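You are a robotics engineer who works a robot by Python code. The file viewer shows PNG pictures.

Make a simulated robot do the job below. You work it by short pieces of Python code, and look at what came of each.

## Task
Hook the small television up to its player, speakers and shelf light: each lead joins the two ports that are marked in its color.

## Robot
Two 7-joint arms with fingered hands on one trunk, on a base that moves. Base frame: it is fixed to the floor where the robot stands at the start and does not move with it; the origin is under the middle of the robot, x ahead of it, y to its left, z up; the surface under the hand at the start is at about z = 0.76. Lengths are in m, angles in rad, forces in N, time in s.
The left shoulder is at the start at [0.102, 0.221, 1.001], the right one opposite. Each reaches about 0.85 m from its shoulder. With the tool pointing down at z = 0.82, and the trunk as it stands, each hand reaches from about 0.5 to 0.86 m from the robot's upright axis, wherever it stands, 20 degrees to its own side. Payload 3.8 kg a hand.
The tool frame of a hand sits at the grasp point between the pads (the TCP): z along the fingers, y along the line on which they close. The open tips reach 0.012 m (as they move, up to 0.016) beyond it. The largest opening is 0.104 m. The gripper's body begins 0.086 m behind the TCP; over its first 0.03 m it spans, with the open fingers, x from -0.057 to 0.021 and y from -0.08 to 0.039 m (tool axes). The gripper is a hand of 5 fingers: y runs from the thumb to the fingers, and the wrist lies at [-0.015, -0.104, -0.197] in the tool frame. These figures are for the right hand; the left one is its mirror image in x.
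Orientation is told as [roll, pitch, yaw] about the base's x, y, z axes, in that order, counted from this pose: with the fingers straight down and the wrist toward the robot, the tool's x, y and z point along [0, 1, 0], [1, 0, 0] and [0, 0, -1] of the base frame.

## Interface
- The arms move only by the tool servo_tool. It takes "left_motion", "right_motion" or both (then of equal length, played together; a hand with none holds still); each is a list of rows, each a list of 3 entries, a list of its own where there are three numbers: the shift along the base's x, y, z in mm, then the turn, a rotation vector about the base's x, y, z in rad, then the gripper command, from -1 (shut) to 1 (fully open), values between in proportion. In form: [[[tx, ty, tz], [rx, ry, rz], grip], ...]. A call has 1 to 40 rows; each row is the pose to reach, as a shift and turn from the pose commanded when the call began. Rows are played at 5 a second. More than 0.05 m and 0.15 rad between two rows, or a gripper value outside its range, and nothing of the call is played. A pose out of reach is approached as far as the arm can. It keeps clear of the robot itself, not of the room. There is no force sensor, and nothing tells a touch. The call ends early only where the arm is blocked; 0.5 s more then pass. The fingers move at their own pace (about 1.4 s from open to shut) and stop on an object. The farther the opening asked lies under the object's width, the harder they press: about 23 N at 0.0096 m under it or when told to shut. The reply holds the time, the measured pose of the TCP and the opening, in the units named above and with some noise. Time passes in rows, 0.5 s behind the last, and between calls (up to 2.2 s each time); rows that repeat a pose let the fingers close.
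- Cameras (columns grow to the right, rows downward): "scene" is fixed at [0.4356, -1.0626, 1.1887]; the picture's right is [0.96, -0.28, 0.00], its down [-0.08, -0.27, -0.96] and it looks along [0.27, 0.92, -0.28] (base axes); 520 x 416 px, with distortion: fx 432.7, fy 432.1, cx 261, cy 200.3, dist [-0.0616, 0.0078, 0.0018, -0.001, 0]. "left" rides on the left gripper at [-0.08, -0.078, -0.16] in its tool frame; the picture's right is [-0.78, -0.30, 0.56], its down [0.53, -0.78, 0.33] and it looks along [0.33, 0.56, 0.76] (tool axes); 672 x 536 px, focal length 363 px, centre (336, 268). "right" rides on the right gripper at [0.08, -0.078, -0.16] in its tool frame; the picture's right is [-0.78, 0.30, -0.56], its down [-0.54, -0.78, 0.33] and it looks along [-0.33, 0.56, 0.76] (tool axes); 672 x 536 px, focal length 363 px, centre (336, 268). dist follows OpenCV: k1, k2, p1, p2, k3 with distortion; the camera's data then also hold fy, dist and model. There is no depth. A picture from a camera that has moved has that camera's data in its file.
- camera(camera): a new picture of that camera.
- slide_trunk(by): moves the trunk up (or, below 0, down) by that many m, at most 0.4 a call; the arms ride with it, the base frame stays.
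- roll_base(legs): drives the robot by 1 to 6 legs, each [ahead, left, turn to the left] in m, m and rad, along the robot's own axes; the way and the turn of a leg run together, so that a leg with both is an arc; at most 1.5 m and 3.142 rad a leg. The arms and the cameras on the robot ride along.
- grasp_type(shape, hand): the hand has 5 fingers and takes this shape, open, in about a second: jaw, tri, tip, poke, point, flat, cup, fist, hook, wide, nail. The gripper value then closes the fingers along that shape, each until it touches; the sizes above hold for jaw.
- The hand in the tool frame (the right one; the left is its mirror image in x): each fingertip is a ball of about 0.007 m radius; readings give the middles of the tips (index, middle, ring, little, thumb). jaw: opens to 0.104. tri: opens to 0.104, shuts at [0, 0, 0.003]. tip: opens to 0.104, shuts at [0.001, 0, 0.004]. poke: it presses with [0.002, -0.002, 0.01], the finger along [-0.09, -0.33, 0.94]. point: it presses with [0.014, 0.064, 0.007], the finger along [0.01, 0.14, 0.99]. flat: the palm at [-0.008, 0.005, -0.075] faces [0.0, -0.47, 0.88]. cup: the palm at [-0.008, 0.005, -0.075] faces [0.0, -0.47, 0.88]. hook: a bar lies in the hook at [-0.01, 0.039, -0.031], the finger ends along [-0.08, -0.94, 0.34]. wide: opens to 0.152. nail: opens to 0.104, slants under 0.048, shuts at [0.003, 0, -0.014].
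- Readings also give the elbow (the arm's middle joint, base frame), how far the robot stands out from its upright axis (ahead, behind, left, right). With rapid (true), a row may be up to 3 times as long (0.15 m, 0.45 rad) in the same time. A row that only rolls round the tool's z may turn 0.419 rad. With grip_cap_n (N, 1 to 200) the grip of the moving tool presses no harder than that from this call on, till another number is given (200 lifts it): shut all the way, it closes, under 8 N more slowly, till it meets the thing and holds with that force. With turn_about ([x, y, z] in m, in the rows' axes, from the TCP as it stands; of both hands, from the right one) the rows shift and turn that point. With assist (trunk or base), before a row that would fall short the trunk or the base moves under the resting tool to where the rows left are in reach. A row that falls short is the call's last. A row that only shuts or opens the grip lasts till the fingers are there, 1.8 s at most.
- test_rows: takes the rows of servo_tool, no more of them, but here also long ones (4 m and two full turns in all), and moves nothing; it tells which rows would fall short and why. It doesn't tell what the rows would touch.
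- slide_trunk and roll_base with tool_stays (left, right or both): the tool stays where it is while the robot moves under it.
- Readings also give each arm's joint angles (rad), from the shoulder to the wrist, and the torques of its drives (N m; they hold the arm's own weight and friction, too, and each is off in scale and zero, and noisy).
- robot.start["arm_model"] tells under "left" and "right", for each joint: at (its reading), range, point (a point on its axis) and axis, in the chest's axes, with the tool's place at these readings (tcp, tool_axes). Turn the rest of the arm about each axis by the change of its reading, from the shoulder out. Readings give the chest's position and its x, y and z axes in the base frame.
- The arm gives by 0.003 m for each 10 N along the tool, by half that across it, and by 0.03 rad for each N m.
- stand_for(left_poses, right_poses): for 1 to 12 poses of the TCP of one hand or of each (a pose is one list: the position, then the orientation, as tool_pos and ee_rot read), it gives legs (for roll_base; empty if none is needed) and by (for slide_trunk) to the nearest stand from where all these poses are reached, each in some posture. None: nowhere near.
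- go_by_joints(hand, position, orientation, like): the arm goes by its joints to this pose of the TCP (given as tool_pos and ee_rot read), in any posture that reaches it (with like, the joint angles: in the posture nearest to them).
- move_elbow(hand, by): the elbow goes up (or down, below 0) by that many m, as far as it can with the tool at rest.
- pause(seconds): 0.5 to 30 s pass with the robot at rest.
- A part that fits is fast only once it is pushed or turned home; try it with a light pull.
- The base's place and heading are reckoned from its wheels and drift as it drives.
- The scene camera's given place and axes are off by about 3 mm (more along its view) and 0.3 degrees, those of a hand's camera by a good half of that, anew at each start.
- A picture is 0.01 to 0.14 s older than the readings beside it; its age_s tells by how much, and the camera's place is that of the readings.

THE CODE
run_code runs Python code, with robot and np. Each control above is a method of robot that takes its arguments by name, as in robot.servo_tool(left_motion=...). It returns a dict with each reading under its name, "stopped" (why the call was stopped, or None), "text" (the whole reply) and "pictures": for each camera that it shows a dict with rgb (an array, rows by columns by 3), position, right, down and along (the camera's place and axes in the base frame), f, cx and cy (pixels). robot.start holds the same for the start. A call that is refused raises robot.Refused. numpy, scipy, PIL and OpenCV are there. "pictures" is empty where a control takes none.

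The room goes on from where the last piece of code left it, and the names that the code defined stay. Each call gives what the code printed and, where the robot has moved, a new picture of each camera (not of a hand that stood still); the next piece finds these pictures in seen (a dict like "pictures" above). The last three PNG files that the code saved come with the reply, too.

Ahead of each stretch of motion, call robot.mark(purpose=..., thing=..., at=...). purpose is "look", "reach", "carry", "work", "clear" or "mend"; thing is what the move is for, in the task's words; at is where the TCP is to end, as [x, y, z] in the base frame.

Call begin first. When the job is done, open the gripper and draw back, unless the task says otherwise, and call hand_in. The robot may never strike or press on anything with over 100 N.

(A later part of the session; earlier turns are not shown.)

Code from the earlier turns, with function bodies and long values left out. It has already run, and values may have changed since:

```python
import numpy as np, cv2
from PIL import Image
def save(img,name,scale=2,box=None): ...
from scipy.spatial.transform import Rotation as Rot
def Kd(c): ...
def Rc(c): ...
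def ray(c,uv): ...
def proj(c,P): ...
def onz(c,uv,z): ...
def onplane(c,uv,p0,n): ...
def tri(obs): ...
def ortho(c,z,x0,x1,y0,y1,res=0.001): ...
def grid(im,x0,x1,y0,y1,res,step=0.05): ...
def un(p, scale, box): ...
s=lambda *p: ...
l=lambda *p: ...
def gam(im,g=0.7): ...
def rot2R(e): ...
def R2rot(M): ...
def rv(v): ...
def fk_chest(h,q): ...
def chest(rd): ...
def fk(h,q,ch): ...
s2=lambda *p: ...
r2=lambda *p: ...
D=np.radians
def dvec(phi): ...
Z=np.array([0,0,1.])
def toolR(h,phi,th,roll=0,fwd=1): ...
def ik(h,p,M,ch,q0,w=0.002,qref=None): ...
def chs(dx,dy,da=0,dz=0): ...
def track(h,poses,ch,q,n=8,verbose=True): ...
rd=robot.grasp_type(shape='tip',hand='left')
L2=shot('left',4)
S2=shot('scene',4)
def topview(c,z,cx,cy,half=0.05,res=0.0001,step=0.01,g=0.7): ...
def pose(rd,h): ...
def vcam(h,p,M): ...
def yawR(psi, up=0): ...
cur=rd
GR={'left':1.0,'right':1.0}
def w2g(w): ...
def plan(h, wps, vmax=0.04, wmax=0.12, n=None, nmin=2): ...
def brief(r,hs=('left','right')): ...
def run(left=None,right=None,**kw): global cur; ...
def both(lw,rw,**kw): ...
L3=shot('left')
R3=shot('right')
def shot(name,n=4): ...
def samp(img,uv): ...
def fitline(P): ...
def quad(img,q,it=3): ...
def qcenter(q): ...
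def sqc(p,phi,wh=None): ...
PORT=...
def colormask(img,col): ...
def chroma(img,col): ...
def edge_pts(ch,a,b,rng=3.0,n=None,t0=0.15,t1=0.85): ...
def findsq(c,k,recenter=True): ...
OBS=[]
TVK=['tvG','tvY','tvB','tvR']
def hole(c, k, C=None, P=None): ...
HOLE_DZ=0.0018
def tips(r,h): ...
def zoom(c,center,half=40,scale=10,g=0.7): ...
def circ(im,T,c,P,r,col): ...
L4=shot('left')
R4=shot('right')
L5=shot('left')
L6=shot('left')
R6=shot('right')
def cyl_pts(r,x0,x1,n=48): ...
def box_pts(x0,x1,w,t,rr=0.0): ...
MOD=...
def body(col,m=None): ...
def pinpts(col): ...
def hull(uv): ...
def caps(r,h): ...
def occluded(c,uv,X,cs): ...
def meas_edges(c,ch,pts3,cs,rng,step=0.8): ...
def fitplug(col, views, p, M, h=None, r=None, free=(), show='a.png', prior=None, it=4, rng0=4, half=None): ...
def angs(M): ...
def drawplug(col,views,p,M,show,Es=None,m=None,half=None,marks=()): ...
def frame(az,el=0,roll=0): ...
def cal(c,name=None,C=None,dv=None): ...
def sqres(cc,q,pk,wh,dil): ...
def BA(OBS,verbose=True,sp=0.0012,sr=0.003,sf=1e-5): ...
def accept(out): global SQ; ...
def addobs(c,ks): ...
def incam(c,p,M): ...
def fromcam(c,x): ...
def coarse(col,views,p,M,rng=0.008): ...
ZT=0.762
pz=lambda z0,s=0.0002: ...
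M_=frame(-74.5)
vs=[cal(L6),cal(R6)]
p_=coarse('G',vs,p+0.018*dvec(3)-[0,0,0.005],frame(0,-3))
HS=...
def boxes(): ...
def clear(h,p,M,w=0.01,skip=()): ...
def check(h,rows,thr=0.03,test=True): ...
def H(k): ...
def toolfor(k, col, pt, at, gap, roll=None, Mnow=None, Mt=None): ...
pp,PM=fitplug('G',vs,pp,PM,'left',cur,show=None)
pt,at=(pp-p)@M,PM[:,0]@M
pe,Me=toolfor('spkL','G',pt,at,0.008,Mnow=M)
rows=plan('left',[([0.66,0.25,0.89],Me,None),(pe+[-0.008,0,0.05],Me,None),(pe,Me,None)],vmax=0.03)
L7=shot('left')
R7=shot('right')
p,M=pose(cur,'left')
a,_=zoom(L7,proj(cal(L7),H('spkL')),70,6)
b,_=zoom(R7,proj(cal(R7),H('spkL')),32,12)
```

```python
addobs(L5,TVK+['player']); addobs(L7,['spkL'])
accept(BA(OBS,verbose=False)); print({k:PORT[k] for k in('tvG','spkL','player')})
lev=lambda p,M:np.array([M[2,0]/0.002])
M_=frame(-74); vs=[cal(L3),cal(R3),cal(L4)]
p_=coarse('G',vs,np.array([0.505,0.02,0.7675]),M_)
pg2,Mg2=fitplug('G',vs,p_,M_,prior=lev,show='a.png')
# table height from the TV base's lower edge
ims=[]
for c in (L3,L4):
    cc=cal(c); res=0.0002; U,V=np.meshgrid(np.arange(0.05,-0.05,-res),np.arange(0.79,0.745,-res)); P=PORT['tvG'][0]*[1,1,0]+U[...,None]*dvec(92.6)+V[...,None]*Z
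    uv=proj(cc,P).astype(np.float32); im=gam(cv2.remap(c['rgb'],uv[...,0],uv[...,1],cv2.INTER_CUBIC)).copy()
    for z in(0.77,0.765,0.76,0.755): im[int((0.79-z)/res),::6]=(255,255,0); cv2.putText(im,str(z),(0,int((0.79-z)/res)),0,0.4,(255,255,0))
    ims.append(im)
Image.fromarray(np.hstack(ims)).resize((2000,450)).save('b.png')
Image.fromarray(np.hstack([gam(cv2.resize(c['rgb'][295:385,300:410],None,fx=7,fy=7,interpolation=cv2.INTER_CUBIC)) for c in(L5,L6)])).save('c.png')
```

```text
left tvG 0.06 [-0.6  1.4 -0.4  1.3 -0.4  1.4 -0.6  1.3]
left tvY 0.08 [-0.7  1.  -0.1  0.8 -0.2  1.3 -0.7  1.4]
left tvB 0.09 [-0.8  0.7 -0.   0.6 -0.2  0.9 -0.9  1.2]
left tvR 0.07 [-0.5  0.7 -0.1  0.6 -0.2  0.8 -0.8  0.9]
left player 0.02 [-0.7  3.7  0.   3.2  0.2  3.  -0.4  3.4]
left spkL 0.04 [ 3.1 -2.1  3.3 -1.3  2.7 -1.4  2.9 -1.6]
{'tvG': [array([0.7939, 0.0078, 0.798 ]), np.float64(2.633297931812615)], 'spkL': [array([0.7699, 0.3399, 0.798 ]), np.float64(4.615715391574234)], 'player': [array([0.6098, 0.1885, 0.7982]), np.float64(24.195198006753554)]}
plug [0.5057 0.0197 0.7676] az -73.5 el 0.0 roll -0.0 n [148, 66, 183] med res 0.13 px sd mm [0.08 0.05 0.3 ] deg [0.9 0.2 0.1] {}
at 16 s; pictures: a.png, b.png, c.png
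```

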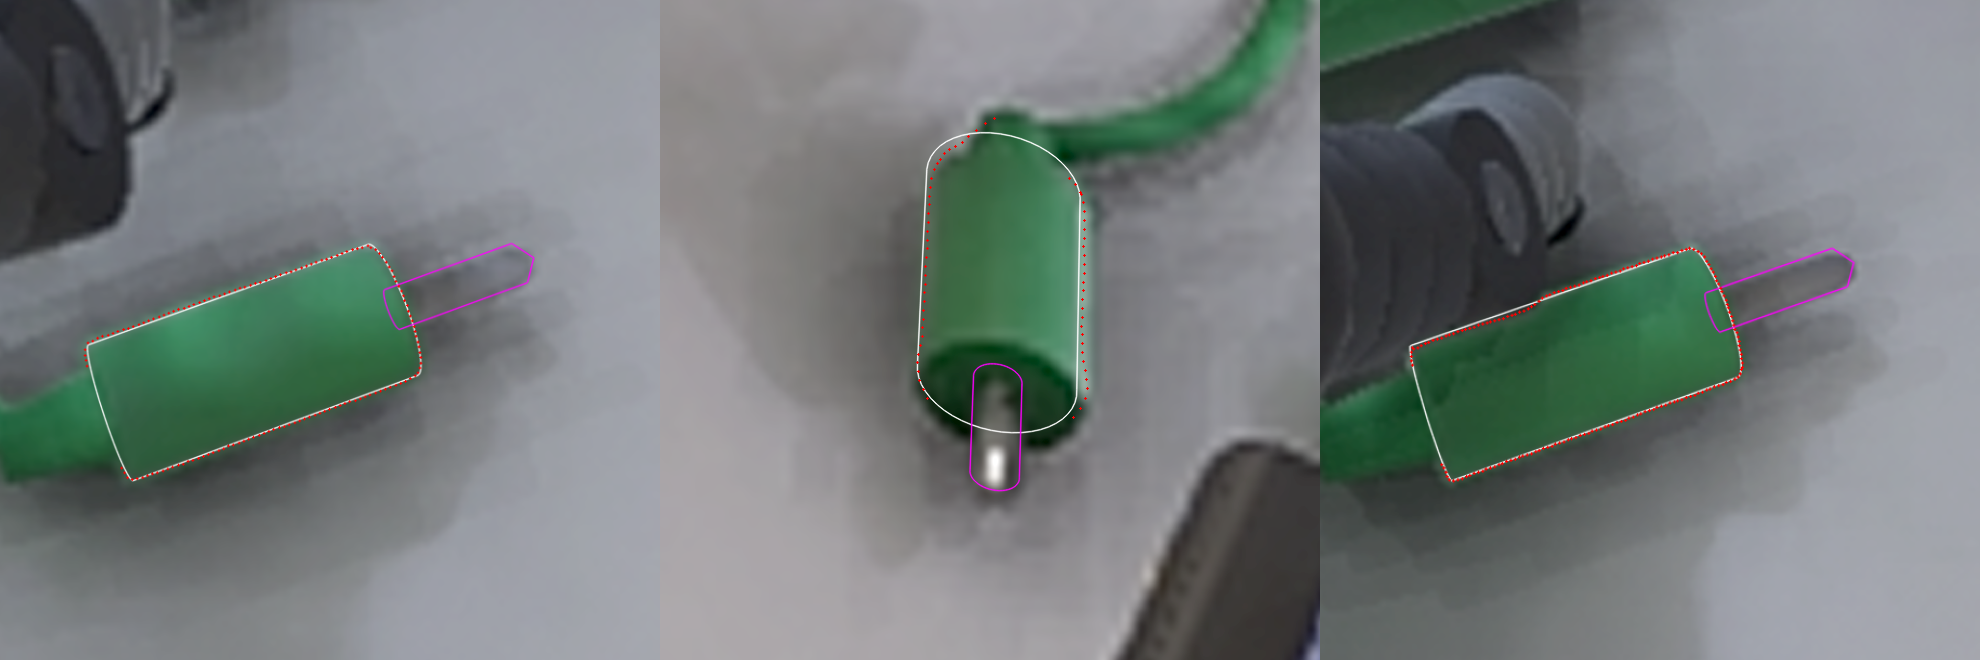

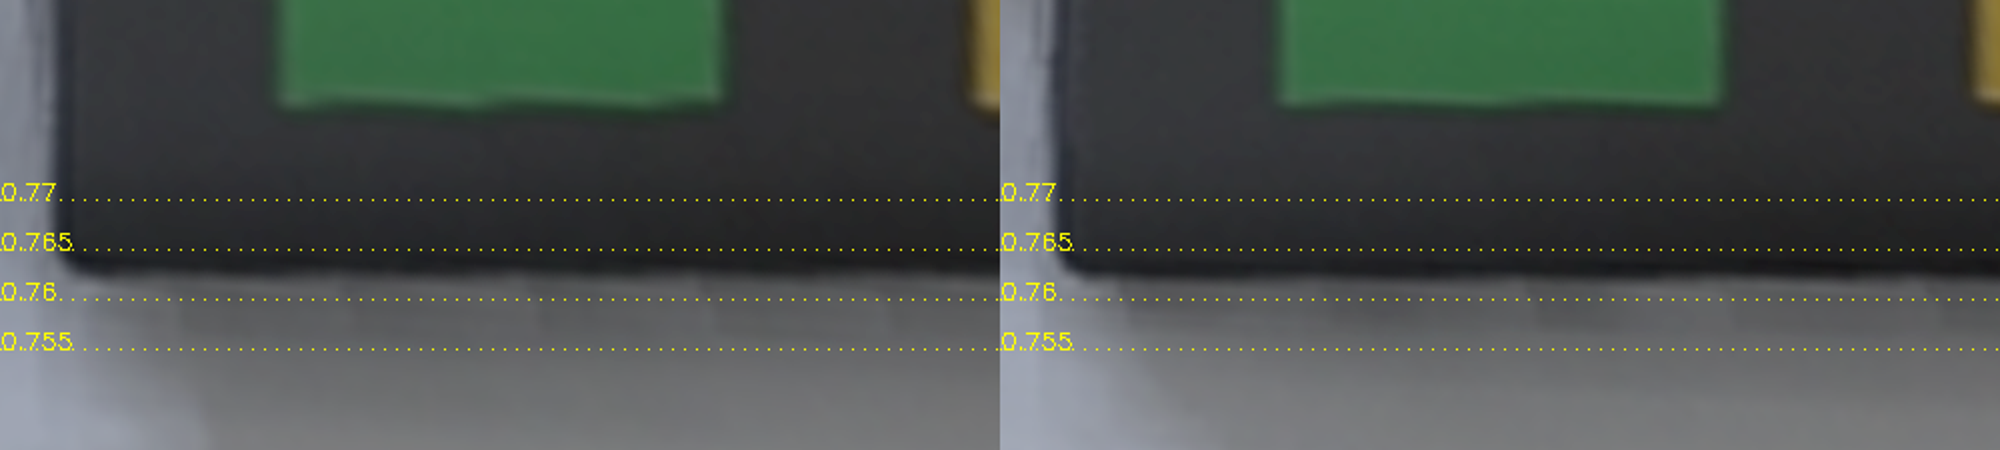

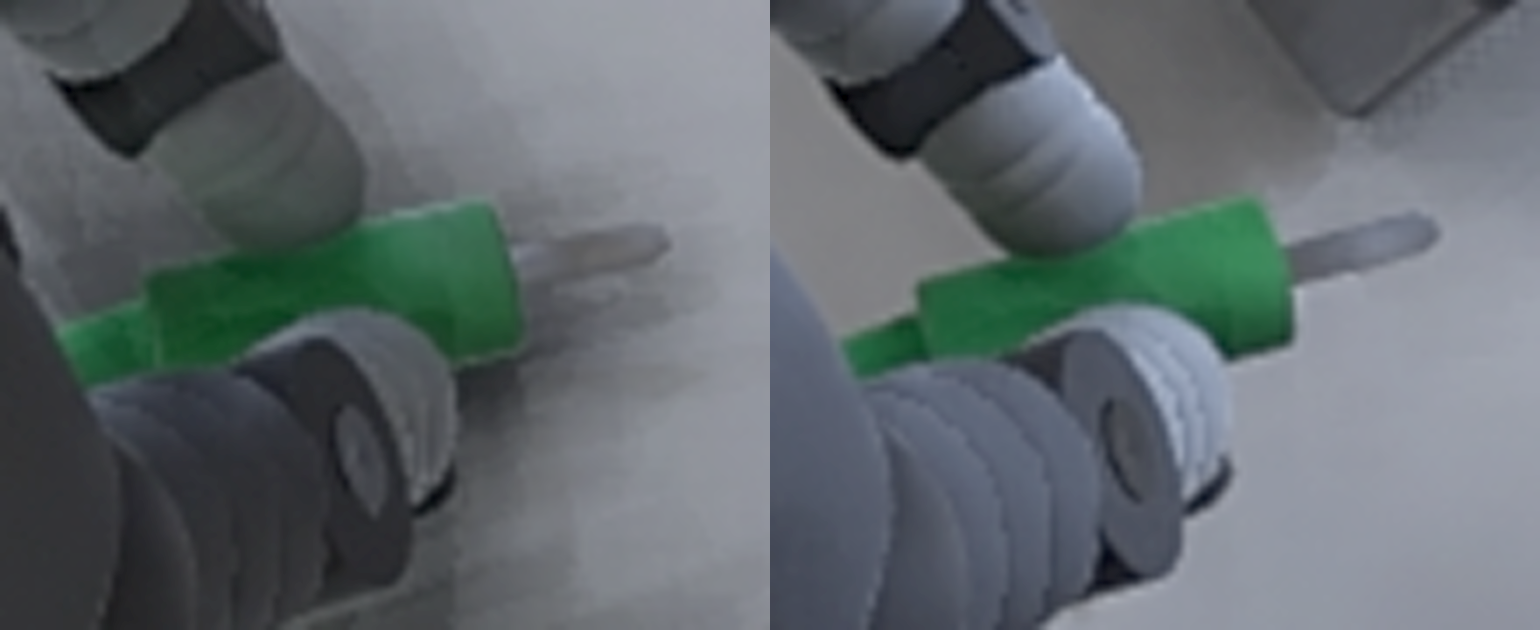

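```python
ZT=0.7605
c=cal(L7); zc=ZT+0.0058
f0=onz(c,proj(c,H('spkL'))+(np.array([280,615])-420)/6,zc); print(f0)
M_=frame(17); p_=coarse('G',[c],f0,M_,0.004)
pg,Mgp=fitplug('G',[c],p_,M_,'left',cur,prior=pz(zc),show='a.png')
az=angs(Mgp)[0]; grip=pg-0.014*dvec(az)
for th in(20,25,30,35):
    Mn=toolR('left',az,th); print(th,{k:(round(float(v[0]),3),v[1]) for k,v in clear('left',grip+[0,0,0.004]+0.014*Mn[:,2]*0,Mn,0.025).items() if v[0]<0.04})
Mn=toolR('left',az,30)
print({k:(round(float(v[0]),3),v[1]) for k,v in clear('left',grip+[-0.012,0,0.085],Mn,0.104).items() if v[0]<0.06})
```

```text
[0.7602 0.3252 0.7663]
plug [0.7572 0.3244 0.7687] az 22.8 el -0.1 roll 0.0 n [114] med res 0.06 px sd mm [0.17 0.06 0.99] deg [0.9 0.8 0.2] {}
20 {'player': (-0.005, 17), 'spkL': (0.012, 0), 'table': (0.001, 6)}
25 {'player': (-0.008, 17), 'spkL': (0.012, 0), 'table': (0.001, 0)}
30 {'player': (-0.013, 19), 'spkL': (0.012, 0), 'table': (0.002, 0)}
35 {'player': (-0.021, 19), 'spkL': (0.012, 0), 'table': (0.002, 0)}
{'player': (0.032, 14), 'spkL': (0.022, 0)}
at 16 s; pictures: a.png
```

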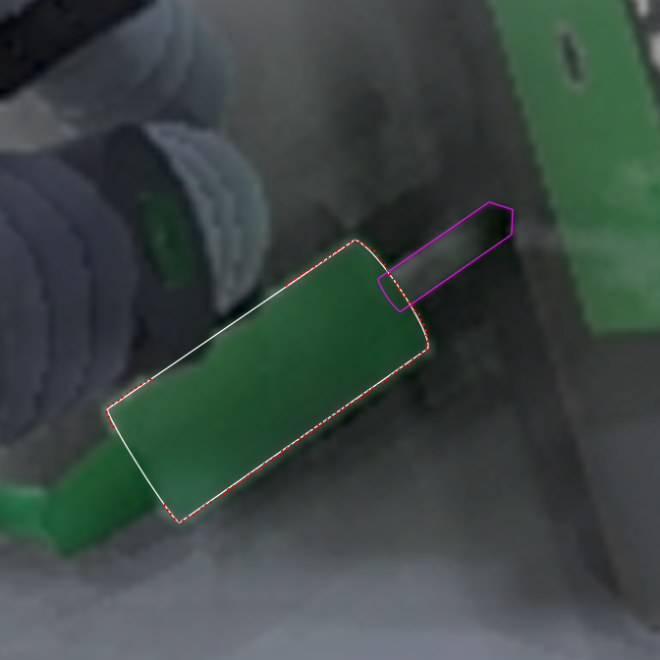

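```python
robot.mark(purpose='mend',thing='green lead',at=[0.742,0.325,0.768])
Mn=toolR('left',3,28)
rows=plan('left',[([0.730,0.335,0.845],Mn,None)],vmax=0.02); check('left',rows,test=False)
run(rows)
cur=robot.grasp_type(shape='nail',hand='left'); GR['left']=1.0; brief(cur,['left']); print(cur['left_fingertips'])
L8=shot('left');R8=shot('right')
p,M=pose(cur,'left')
b,_=zoom(R8,proj(cal(R8),p+[0,0,0.02]),60,8); Image.fromarray(b).save('b.png')
```

```text
6 rows; clearance {'player': (0.0258, 'part', 2, 'row', 0), 'spkL': (0.0287, 'part', 6, 'row', 0)}
t 17.2 stopped None
left [0.7296 0.3352 0.8455] [-0.485 -0.002  1.624] w 0.0 q [ 2.06  0.7  -1.78  1.31 -2.21  1.59 -0.73] tau [15.53 -1.39  7.35 -0.73 -0.95  0.12  0.08]
["left joints allow a turn about the tool's z of: [1.92, -1.047]"]
t 18.1 stopped None
left [0.7298 0.335  0.8453] [-0.485 -0.002  1.624] w 0.0947 q [ 2.06  0.7  -1.78  1.32 -2.21  1.59 -0.73] tau [15.99 -1.13  7.23 -1.17 -0.88  0.19  0.02]
[[-0.0008, 0.0532, 0.0044], [0.0078, -0.004, -0.047], [0.0249, -0.0063, -0.0575], [0.0368, -0.0069, -0.0651], [-0.0005, -0.0543, 0.0032]]
at 19 s; pictures: scene, left, b.png
```

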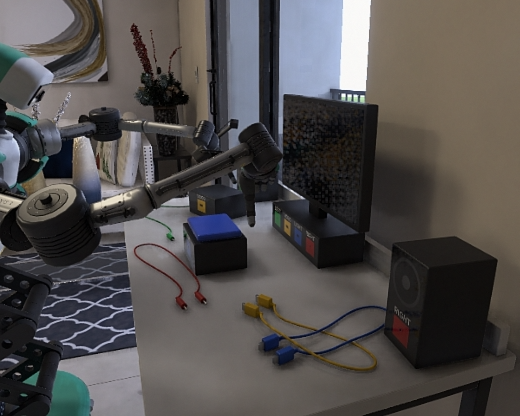

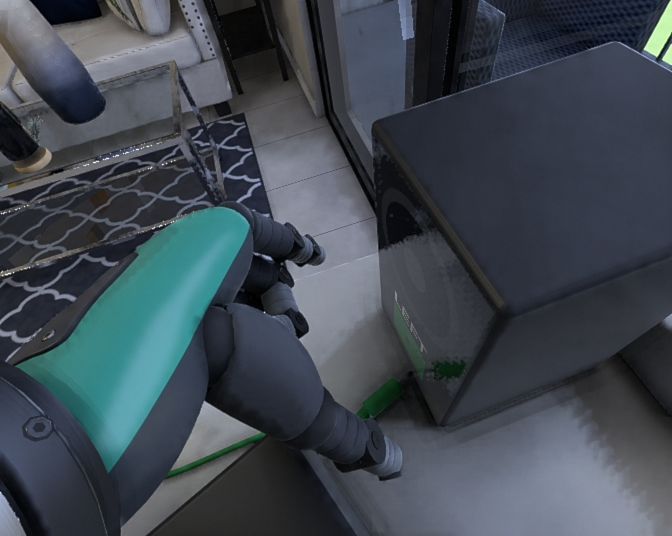

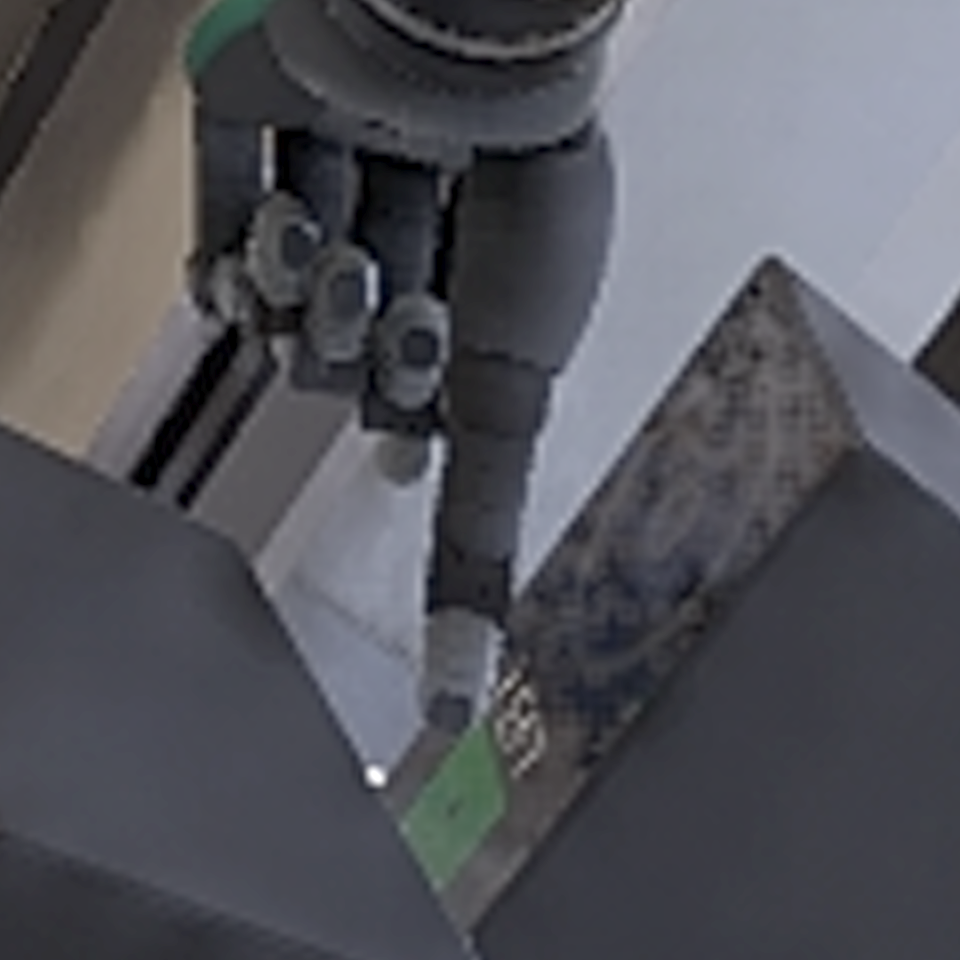

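```python
rows=plan('left',[([0.734,0.332,0.835],Mn,w2g(0.05)),([0.738,0.328,0.805],Mn,w2g(0.026))],n=6); check('left',rows,test=False)
run(rows); print(cur['left_fingertips'])
L9=shot('left');R9=shot('right')
p,M=pose(cur,'left')
b,_=zoom(R9,proj(cal(R9),p+[0,0,0.02]),60,8); Image.fromarray(b).save('b.png')
a,T=zoom(L9,proj(cal(L9),p),90,5)
for P in tips(cur,'left')[[0,4]]: circ(a,T,cal(L9),P,0.007,(0,255,0))
Image.fromarray(a).save('a.png')
```

```text
6 rows; clearance {'player': (0.0127, 'part', 17, 'row', 5), 'spkL': (0.022, 'part', 6, 'row', 5)}
t 20.4 stopped None
left [0.7366 0.327  0.8061] [-0.495 -0.001  1.624] w 0.0306 q [ 1.99  0.66 -1.8   1.27 -2.24  1.53 -0.67] tau [16.26 -0.72  7.21 -1.62 -0.89  0.25 -0.05]
["left joints allow a turn about the tool's z of: [2.094, -1.047]"]
[[-0.0018, 0.0199, -0.0141], [0.0079, -0.0044, -0.0463], [0.0243, -0.0069, -0.055], [0.036, -0.0082, -0.0616], [-0.0026, -0.0244, -0.0151]]
at 20 s; pictures: scene, left, b.png, a.png
```

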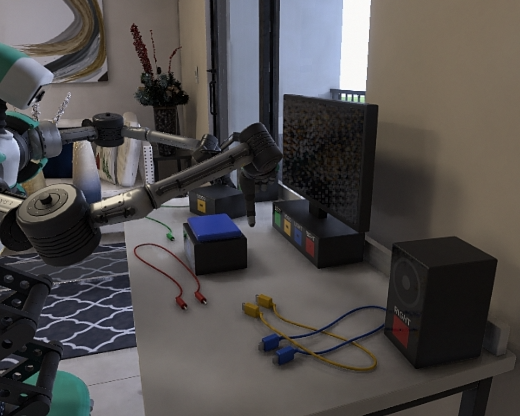

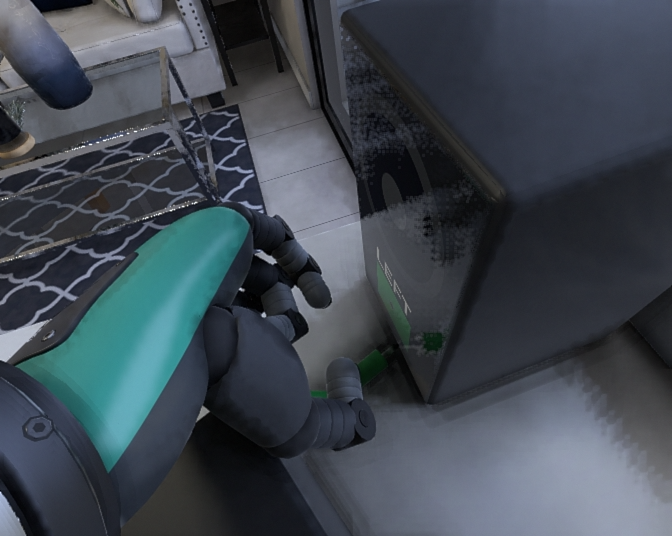

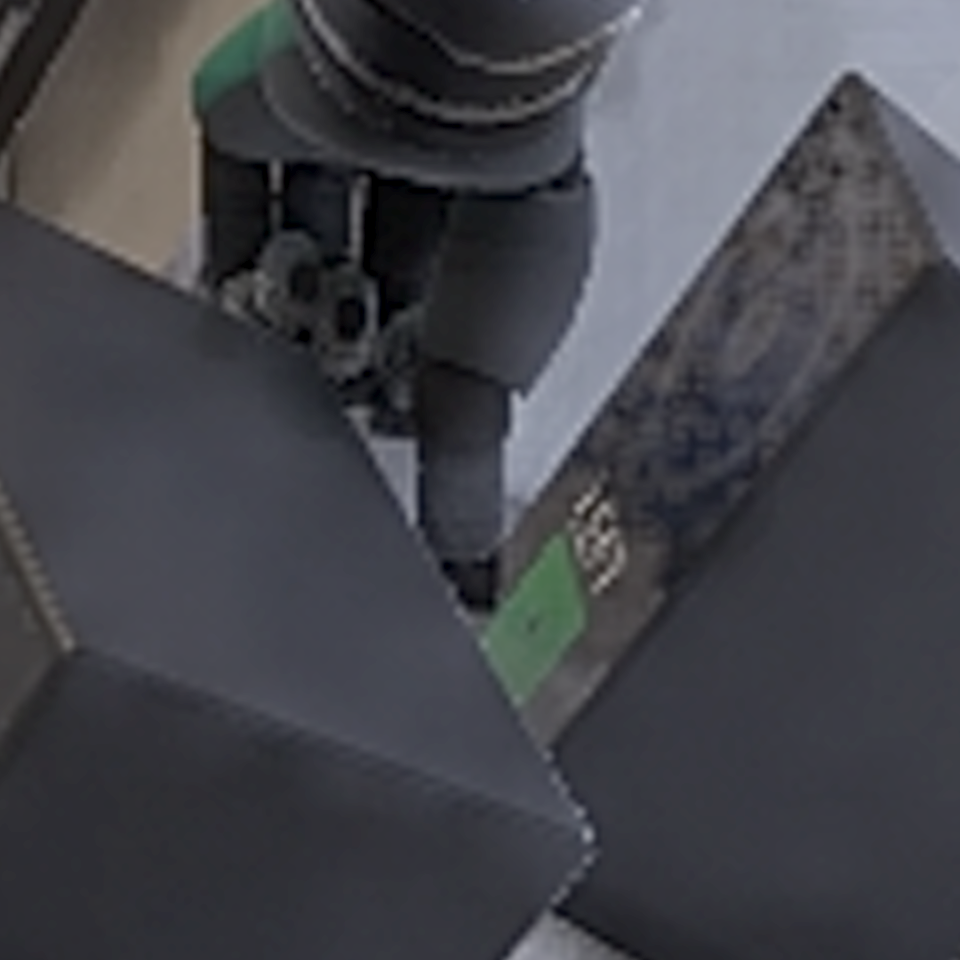

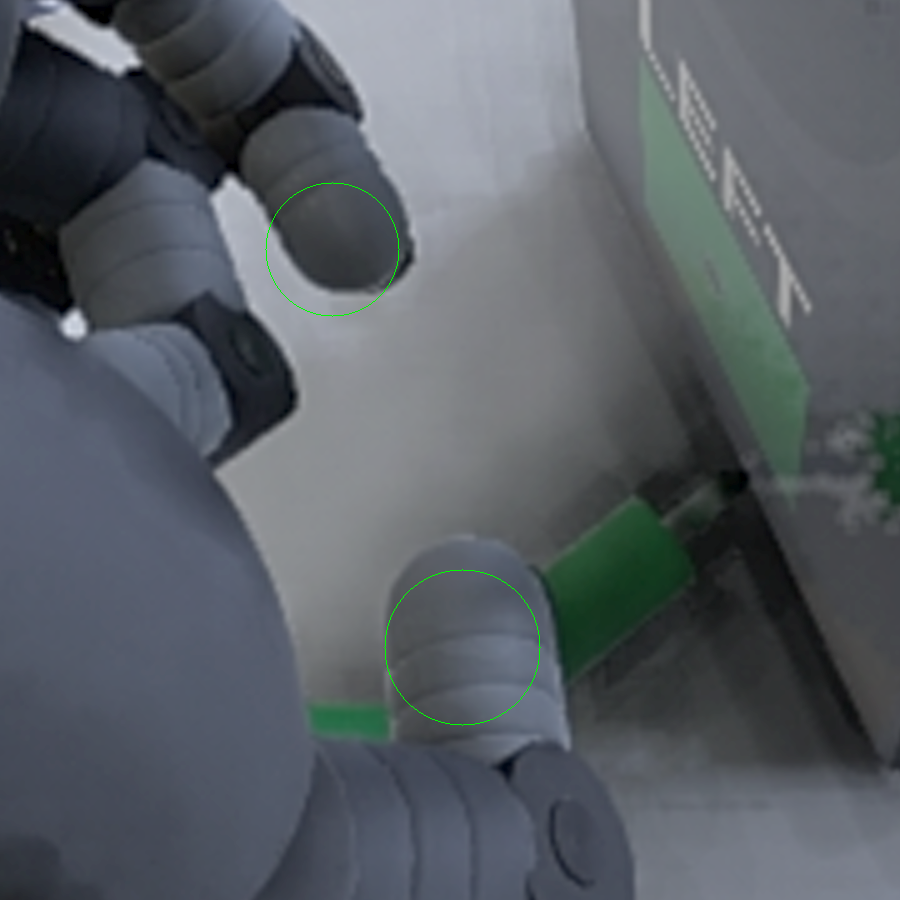

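```python
HS_tip=HS.copy()
HS_nail=HS.copy()
HS_nail[:4]=[[0.002,-0.013,-0.015,.0078],[0.002,-0.033,-0.023,.010],[0.002,-0.034,-0.042,.010],[0,-0.034,-0.06,.012]]
HS_nail[6:9]=[[0.002,0.009,-0.014,.0075],[0.003,0.028,-0.02,.008],[0.005,0.043,-0.034,.009]]
HS=HS_nail
# player's corner from the pictures
for c,uv in((L7,(273,413)),(L6,(395,80)),(L6,(514,207)),(L6,(284,147))):
    print(onz(cal(c),uv,0.833))
print(tri([(cal(L7),(273,413)),(cal(L6),(395,80))]), tri([(cal(L4),(161,41)),(cal(L6),(514,207))]))
c,ph,hs=boxes()['player']; print(c+rv(Z*D(ph))@(hs*[1,1,1]),c+rv(Z*D(ph))@(hs*[1,-1,1]))
PIN=np.array([-0.002,-0.002,-0.0145])
for az_ in(-5,3,10):
  for th in(15,20,25):
    Mn=toolR('left',az_,th); g=np.array([0.744,0.322,ZT+0.009])
    print(az_,th,{k:(round(float(v[0]),3),v[1]) for k,v in clear('left',g-Mn@PIN,Mn,0.03).items() if v[0]<0.04})
```

```text
[0.6942 0.3101 0.833 ]
[0.6873 0.3031 0.833 ]
[0.7475 0.1707 0.833 ]
[0.5825 0.2548 0.833 ]
(array([0.6925, 0.3099, 0.8246]), [array([-2.2, -0.9]), array([1.1, 0.4])]) (array([0.7477, 0.1693, 0.8333]), [array([-2.1,  0.2]), array([1.2, 1.5])])
[0.6849 0.3045 0.836 ] [0.7463 0.1677 0.836 ]
-5 15 {'player': (0.006, 19), 'spkL': (0.012, 8), 'table': (0.001, 6)}
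-5 20 {'player': (0.002, 20), 'spkL': (0.013, 7), 'table': (0.001, 6)}
-5 25 {'player': (-0.005, 20), 'spkL': (0.014, 7), 'table': (0.001, 6)}
3 15 {'player': (-0.003, 19), 'spkL': (0.015, 23), 'table': (0.001, 6)}
3 20 {'player': (-0.002, 19), 'spkL': (0.015, 23), 'table': (0.001, 6)}
3 25 {'player': (-0.005, 20), 'spkL': (0.019, 23), 'table': (0.001, 6)}
10 15 {'player': (-0.009, 19), 'spkL': (0.01, 23), 'table': (0.001, 6)}
10 20 {'player': (-0.011, 19), 'spkL': (0.011, 23), 'table': (0.001, 6)}
10 25 {'player': (-0.009, 19), 'spkL': (0.014, 23), 'table': (0.001, 6)}
at 20 s; pictures: none, as the robot has not moved
```

```python
def drawhand(c,r_,h,half=70,sc=6,w=None):
    p,M=pose(r_,h); w=r_[h+'_width']; X=HS[:,:3].copy(); X[:2,1]-=(w-0.008)/2; X[2,1]-=(w-0.008)/3; X[6:8,1]+=(w-0.008)/2; X[8,1]+=(w-0.008)/4
    if h=='left': X[:,0]*=-1
    X=p+X@M.T; im,T=zoom(c,proj(c,p-0.06*M[:,2]),half,sc)
    for i,P in enumerate(X):
        circ(im,T,c,P,HS[i,3],(255,255,0)); cv2.putText(im,str(i),tuple(np.round(T(proj(c,P))).astype(int).tolist()),0,0.4,(255,0,0))
    return im
Image.fromarray(drawhand(cal(R9),R9['cur'],'left')).save('a.png')
HS=HS_tip
Image.fromarray(drawhand(cal(R4,dv=R3['dv']),R4['cur'],'left',100,4)).save('b.png')
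Image.fromarray(drawhand(cal(S2),rd,'left',60,7)).save('c.png')
HS=HS_nail
```

```text
at 20 s; pictures: a.png, b.png, c.png
```

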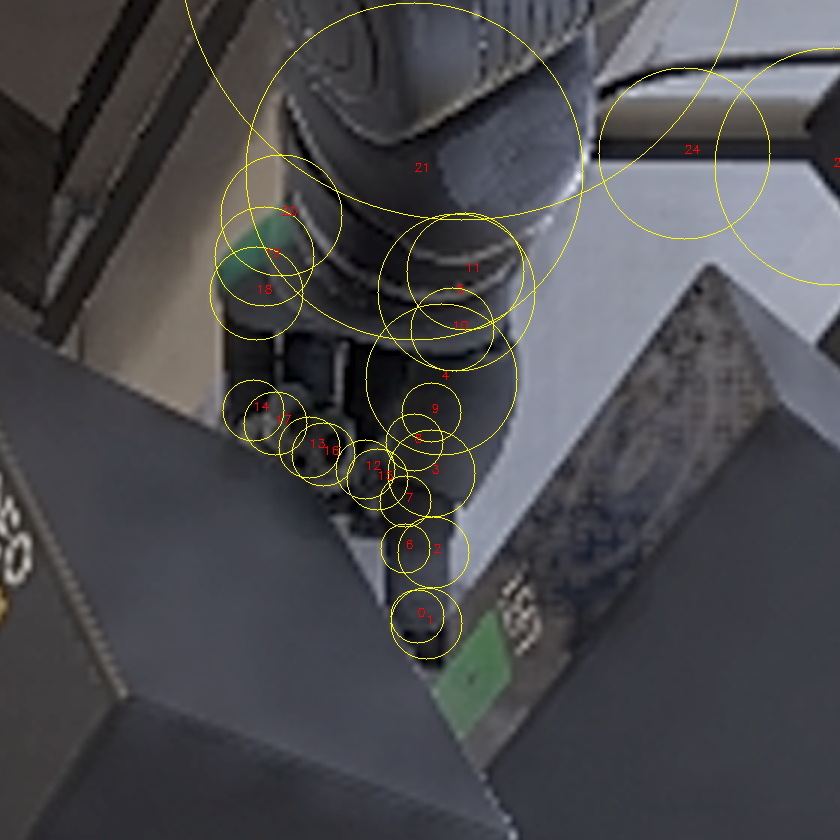

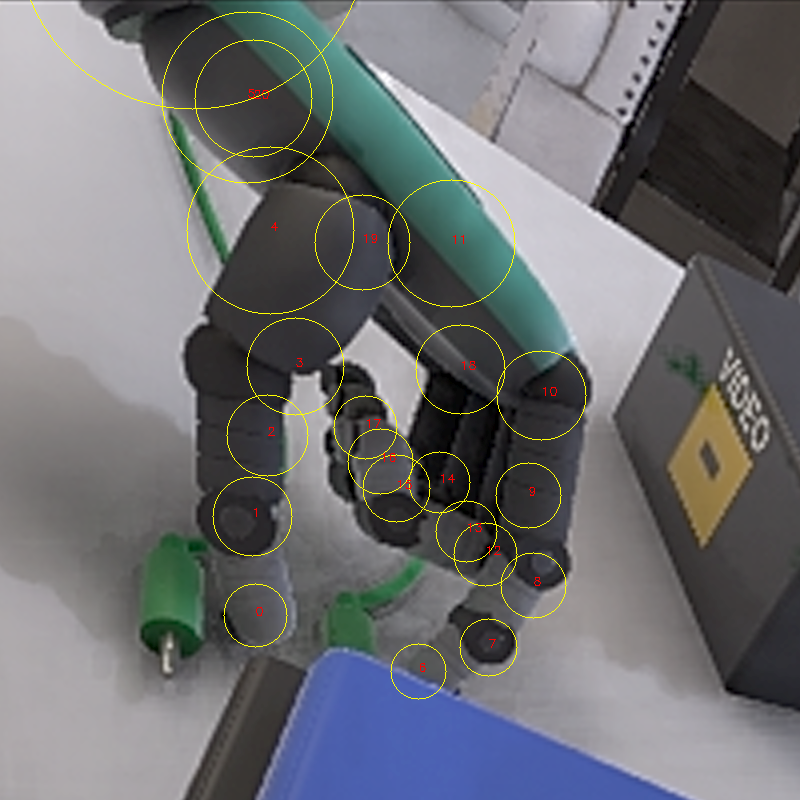

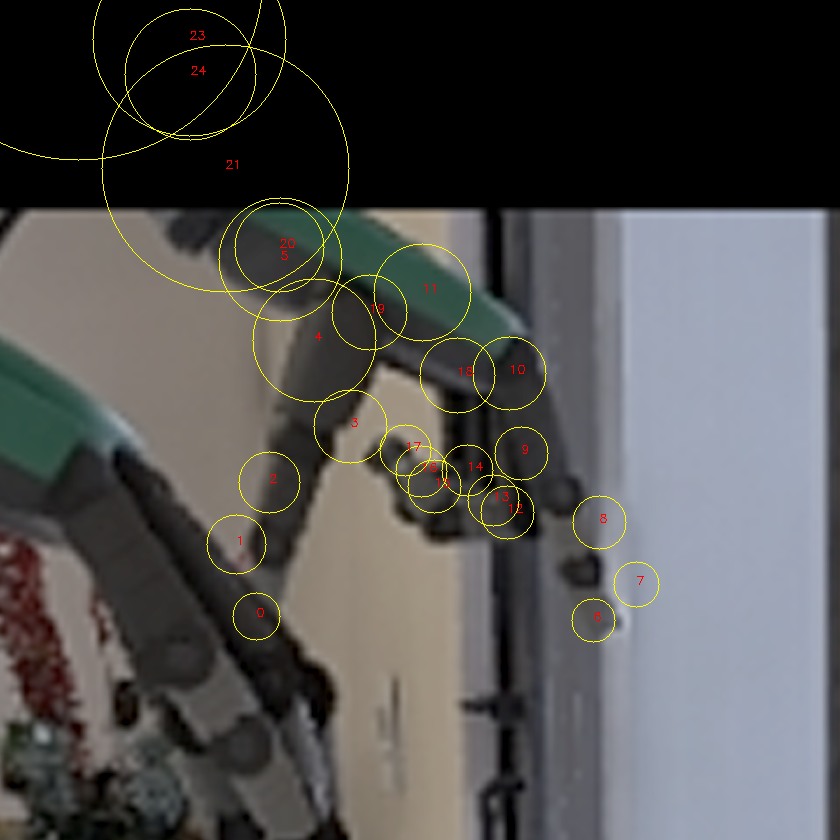

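```python
for A in(HS_tip,HS_nail):
    A[19]=[-0.040,-0.01,-0.1,.013]; A[20]=[-0.033,-0.04,-0.12,.015]; A[15:18,2]+=0.007; A[21,3]=0.036
Mn=toolR('left',2,23); g=np.array([0.7435,0.3255,ZT+0.0055]); pe=g-Mn@PIN
rows=plan('left',[(pe+[0,0,0.022],Mn,w2g(0.036)),(pe,Mn,None)],vmax=0.014); check('left',rows,test=False)
run(rows); print(pe,cur['left_fingertips'],tips(cur,'left')[[0,4]])
L10=shot('left')
p,M=pose(cur,'left')
a,T=zoom(L10,proj(cal(L10),p+M@PIN),90,5)
Image.fromarray(a).save('a.png')
```

```text
6 rows; clearance {'player': (-0.0016, 'part', 20, 'row', 5), 'spkL': (0.014, 'part', 23, 'row', 5), 'table': (-0.0025, 'part', 6, 'row', 5)}
t 22.1 stopped None
left [0.7457 0.3286 0.7608] [-0.372  0.013  1.602] w 0.0355 q [ 1.91  0.55 -1.8   1.04 -2.17  1.47 -0.82] tau [ 7.28 -0.77  2.26 -0.78  0.54 -0.61  0.32]
["left joints allow a turn about the tool's z of: [2.269, -0.524]"]
[0.7473 0.3276 0.7519] [[-0.0019, 0.0249, -0.0137], [0.0087, -0.0039, -0.0477], [0.0243, -0.0069, -0.055], [0.036, -0.0082, -0.0616], [-0.0021, -0.026, -0.0149]] [[0.7417 0.3536 0.7739]
 [0.743  0.3027 0.7758]]
at 22 s; pictures: scene, left, a.png
```

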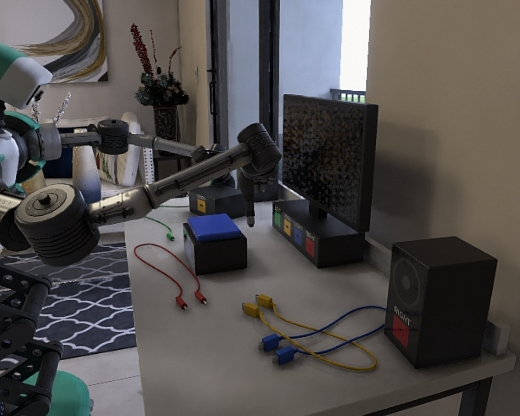

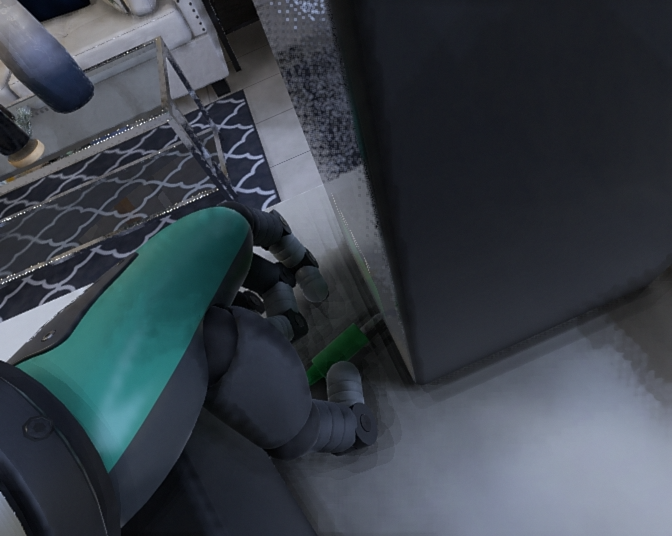

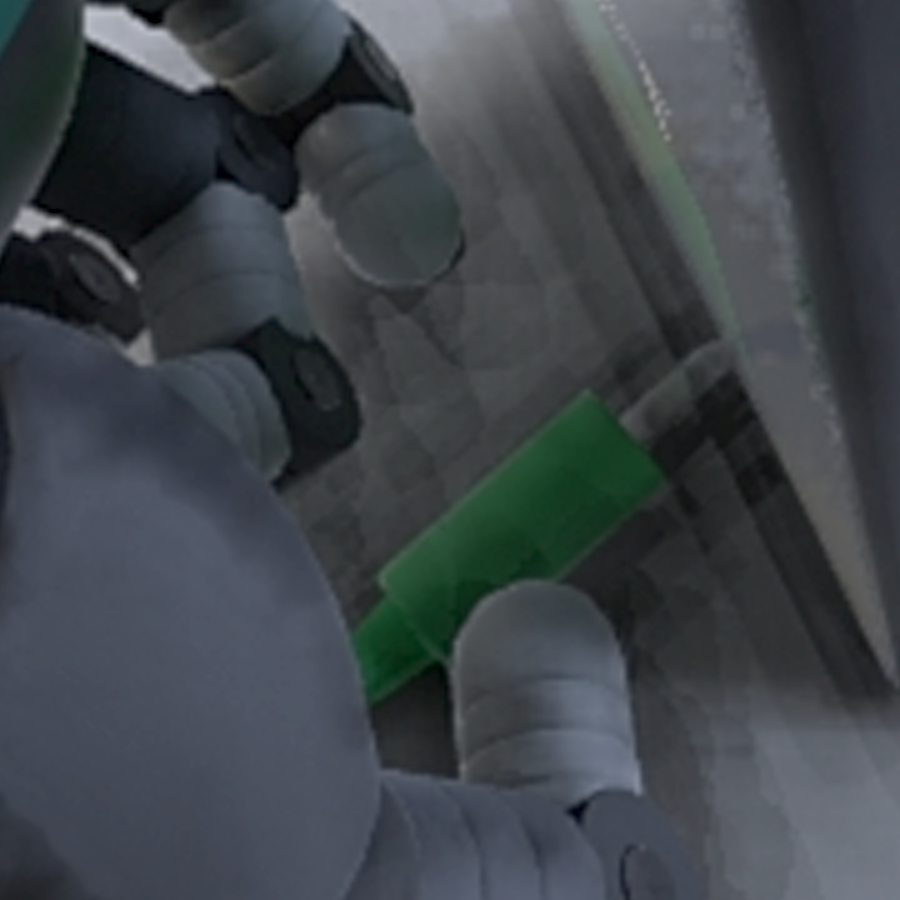

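```python
def jac(h,r_):
    ch=chest(r_); q=np.array(r_[h+'_joint angles']); p0,M0,_=fk(h,q,ch); J=np.zeros((6,7))
    for i in range(7):
        dq=q.copy(); dq[i]+=1e-5; p1,M1,_=fk(h,dq,ch); J[:3,i]=(p1-p0)/1e-5; J[3:,i]=Rot.from_matrix(M1@M0.T).as_rotvec()/1e-5
    return J
def wrench(h,r1,r0,force_only=False):
    dt=np.array(r1[h+'_joint torques'])-np.array(r0[h+'_joint torques']); J=jac(h,r1); W=1/np.array([1,1,.6,.6,.15,.15,.1])
    A=-(J[:3] if force_only else J).T
    return np.linalg.lstsq(A*W[:,None],dt*W,rcond=None)[0]
print(wrench('left',cur,L9['cur']))
p,M=pose(cur,'left'); print(clear('left',p,M,0.0355)['player'],clear('left',p,M,0.0355)['table'])
X=HS[:,:3]*[-1,1,1]; print((p+X@M.T)[[14,17,18,19,20,21]])
for dy in(0,0.01,0.02,0.03):
  for az_,th in((2,23),(2,20),(-5,20)):
    Mn=toolR('left',az_,th); g=np.array([0.7435,0.328+dy,ZT+0.009])
    print(dy,az_,th,{k:(round(float(v[0]),3),v[1]) for k,v in clear('left',g-Mn@PIN,Mn,0.036).items() if v[0]<0.04})
```

```text
[-0.6407 -0.5972 18.4943 -0.1953  1.4276  0.1028]
(np.float64(0.0041925671199267555), 19) (np.float64(0.006272485065480362), 6)
[[0.6857 0.3491 0.7889]
 [0.6914 0.3273 0.79  ]
 [0.6732 0.3471 0.8183]
 [0.6724 0.3173 0.8395]
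 [0.6726 0.2876 0.8611]
 [0.6827 0.2682 0.8865]]
0 2 23 {'player': (0.002, 20), 'spkL': (0.012, 23), 'table': (0.001, 6)}
0 2 20 {'player': (0.003, 19), 'spkL': (0.01, 23), 'table': (0.001, 6)}
0 -5 20 {'player': (0.004, 4), 'spkL': (0.013, 7), 'table': (0.001, 6)}
0.01 2 23 {'player': (0.002, 20), 'spkL': (0.003, 23), 'table': (0.001, 6)}
0.01 2 20 {'player': (0.006, 20), 'spkL': (-0.0, 23), 'table': (0.001, 6)}
0.01 -5 20 {'player': (0.007, 20), 'spkL': (0.005, 23), 'table': (0.001, 6)}
0.02 2 23 {'player': (0.004, 20), 'spkL': (-0.006, 23), 'table': (0.001, 6)}
0.02 2 20 {'player': (0.007, 20), 'spkL': (-0.01, 23), 'table': (0.001, 6)}
0.02 -5 20 {'player': (0.01, 21), 'spkL': (-0.004, 23), 'table': (0.001, 6)}
0.03 2 23 {'player': (0.006, 21), 'spkL': (-0.013, 23), 'table': (0.001, 6)}
0.03 2 20 {'player': (0.01, 21), 'spkL': (-0.019, 23), 'table': (0.001, 6)}
0.03 -5 20 {'player': (0.01, 21), 'spkL': (-0.011, 23), 'table': (0.001, 6)}
at 22 s; pictures: none, as the robot has not moved
```

```python
for A in(HS_tip,HS_nail):
    A[19]=[-0.044,-0.01,-0.1,.014]; A[20]=[-0.038,-0.04,-0.12,.017]; A[21,3]=0.038
print('model at the contact',clear('left',p,M,0.0355)['player'])
HS=HS_tip; PIN=np.array([0,0,0.0035])
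for dy in(0,0.008):
  for az_,th in((2,22),(2,26),(2,30),(-5,26),(-5,30),(8,24)):
    Mn=toolR('left',az_,th); g=np.array([0.7435,0.322+dy,ZT+0.008])
    print(dy,az_,th,{k:(round(float(v[0]),3),v[1]) for k,v in clear('left',g-Mn@PIN,Mn,0.036).items() if v[0]<0.04})
run([[[0,0,12],[0,0,0],GR['left']],[[-2,1,30],[0,0,0],GR['left']],[[-4,2,50],[0,0,0],GR['left']],[[-5,2,60],[0,0,0],GR['left']]])
p,M=pose(cur,'left'); print({k:(round(float(v[0]),3),v[1]) for k,v in clear('left',p,M,0.104).items() if v[0]<0.05})
```

```text
model at the contact (np.float64(0.004271940624117215), 4)
0 2 22 {'player': (0.002, 4), 'spkL': (0.018, 6), 'table': (0.0, 6)}
0 2 26 {'player': (-0.003, 4), 'spkL': (0.018, 6), 'table': (0.0, 0)}
0 2 30 {'player': (-0.009, 4), 'spkL': (0.018, 6), 'table': (0.0, 0)}
0 -5 26 {'player': (-0.005, 4), 'spkL': (0.015, 6), 'table': (0.0, 0)}
0 -5 30 {'player': (-0.01, 4), 'spkL': (0.015, 6), 'table': (0.0, 0)}
0 8 24 {'player': (-0.003, 19), 'spkL': (0.019, 0), 'table': (0.0, 6)}
0.008 2 22 {'player': (0.005, 4), 'spkL': (0.017, 23), 'table': (0.0, 6)}
0.008 2 26 {'player': (-0.001, 4), 'spkL': (0.017, 6), 'table': (0.0, 0)}
0.008 2 30 {'player': (-0.007, 4), 'spkL': (0.017, 6), 'table': (0.0, 0)}
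0.008 -5 26 {'player': (-0.002, 4), 'spkL': (0.015, 6), 'table': (0.0, 0)}
0.008 -5 30 {'player': (-0.008, 4), 'spkL': (0.015, 6), 'table': (0.0, 0)}
0.008 8 24 {'player': (0.002, 19), 'spkL': (0.016, 23), 'table': (0.0, 6)}
t 24.1 stopped None
left [0.7427 0.3302 0.8114] [-0.399  0.001  1.605] w 0.0356 q [ 2.    0.6  -1.78  1.14 -2.18  1.55 -0.82] tau [16.16 -1.12  6.66 -1.27 -0.8   0.11 -0.01]
["left joints allow a turn about the tool's z of: [1.745, -0.698]"]
{'player': (0.015, 17), 'spkL': (0.015, 6), 'table': (0.04, 6)}
at 24 s; pictures: scene, left
```

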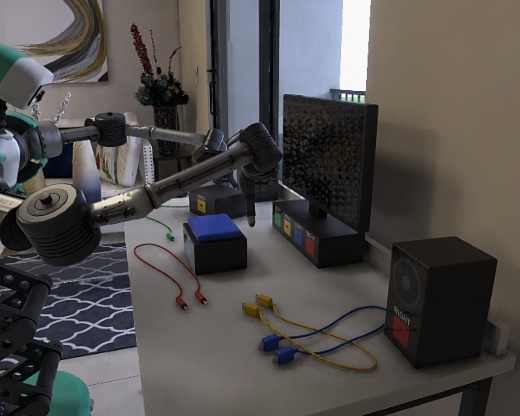

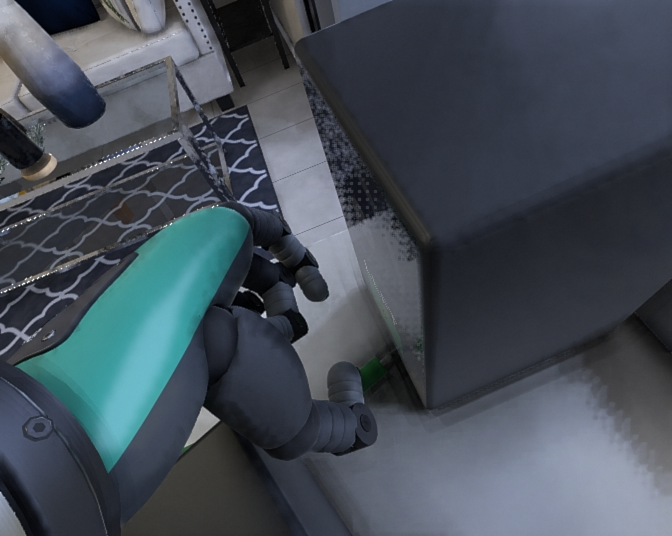

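```python
for nm in('HS_tip','HS_nail'):
    A=globals()[nm]; A[4]=[0.005,-0.035,-0.085,.016]; globals()[nm]=np.vstack([A,(A[19]+A[20])/2,(A[18]+A[19])/2])
HS=HS_tip
cur=robot.grasp_type(shape='tip',hand='left'); GR['left']=1.0; free0=cur
Mn=toolR('left',4,24); g=np.array([0.7435,0.322,ZT+0.0065]); pe=g-Mn@PIN
rows=plan('left',[(pe+[0,0.003,0.03],Mn,w2g(0.04)),(pe+[0,0,0.016],Mn,w2g(0.03)),(pe,Mn,None)],n=8); check('left',rows,test=False)
```

```text
8 rows; clearance {'player': (-0.0006, 'part', 19, 'row', 7), 'spkL': (0.0161, 'part', 6, 'row', 0), 'table': (-0.0011, 'part', 6, 'row', 7)}
at 25 s; pictures: scene, left
```

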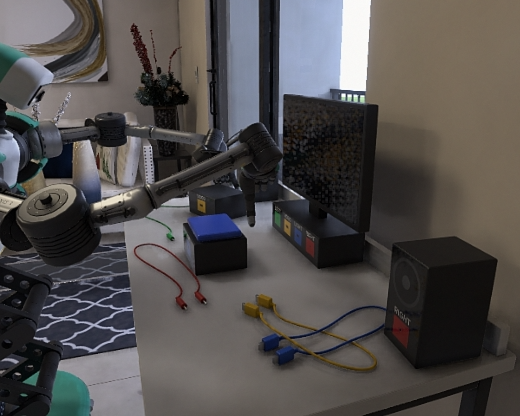

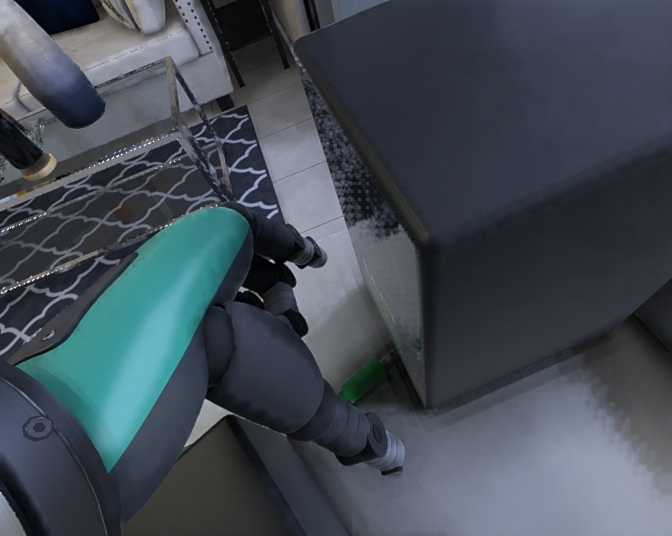

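```python
pc,Mc=pose(L10['cur'],'left'); print('at contact',clear('left',pc,Mc,0.0355)['player'])
for y in(0.322,0.326):
  for az_,th in((4,24),(0,24),(0,21),(-4,24),(-4,21)):
    Mn=toolR('left',az_,th); g=np.array([0.7435,y,ZT+0.008])
    print(y,az_,th,{k:(round(float(v[0]),4),v[1]) for k,v in clear('left',g-Mn@PIN,Mn,0.034).items() if v[0]<0.04})
```

```text
at contact (np.float64(-0.0019295819050227543), 25)
0.322 4 24 {'player': (0.0003, 19), 'spkL': (0.019, 6), 'table': (0.0004, 6)}
0.322 0 24 {'player': (0.0043, 25), 'spkL': (0.0174, 6), 'table': (0.0004, 6)}
0.322 0 21 {'player': (0.006, 19), 'spkL': (0.0174, 6), 'table': (0.0004, 6)}
0.322 -4 24 {'player': (0.0062, 25), 'spkL': (0.0159, 6), 'table': (0.0004, 6)}
0.322 -4 21 {'player': (0.0093, 25), 'spkL': (0.0159, 6), 'table': (0.0004, 6)}
0.326 4 24 {'player': (0.0032, 19), 'spkL': (0.0186, 6), 'table': (0.0004, 6)}
0.326 0 24 {'player': (0.0052, 25), 'spkL': (0.0171, 6), 'table': (0.0004, 6)}
0.326 0 21 {'player': (0.0088, 25), 'spkL': (0.0171, 6), 'table': (0.0004, 6)}
0.326 -4 24 {'player': (0.0077, 4), 'spkL': (0.0156, 6), 'table': (0.0004, 6)}
0.326 -4 21 {'player': (0.0106, 25), 'spkL': (0.0156, 6), 'table': (0.0004, 6)}
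at 25 s; pictures: none, as the robot has not moved
```

```python
Mn=toolR('left',0,23); g=np.array([0.7435,0.3245,ZT+0.0065]); pe=g-Mn@PIN
rows=plan('left',[(pe+[0,0.002,0.03],Mn,w2g(0.04)),(pe+[0,0,0.016],Mn,w2g(0.034)),(pe,Mn,None)],n=8)
run(rows); print(pe,cur['left_fingertips'],tips(cur,'left')[[0,4]],wrench('left',cur,free0))
L11=shot('left')
p,M=pose(cur,'left')
a,T=zoom(L11,proj(cal(L11),p+M@PIN),75,6)
Image.fromarray(a).save('a.png')
```

```text
t 27.2 stopped None
left [0.7431 0.3244 0.7721] [-0.4    0.001  1.576] w 0.033 q [ 1.93  0.6  -1.8   1.15 -2.2   1.48 -0.79] tau [15.27 -0.51  6.11 -0.07 -0.39  0.23 -0.13]
["left joints allow a turn about the tool's z of: [1.92, -0.698]"]
[0.7421 0.3245 0.7702] [[-0.0005, 0.0197, 0.0033], [0.009, -0.0043, -0.0479], [0.0248, -0.0077, -0.0554], [0.0367, -0.0082, -0.0617], [-0.0005, -0.0193, 0.0018]] [[0.7447 0.3441 0.7692]
 [0.7444 0.3051 0.7707]] [ 4.757  -0.1941  1.6832  0.1907  0.6075  0.5079]
at 27 s; pictures: scene, left, a.png
```

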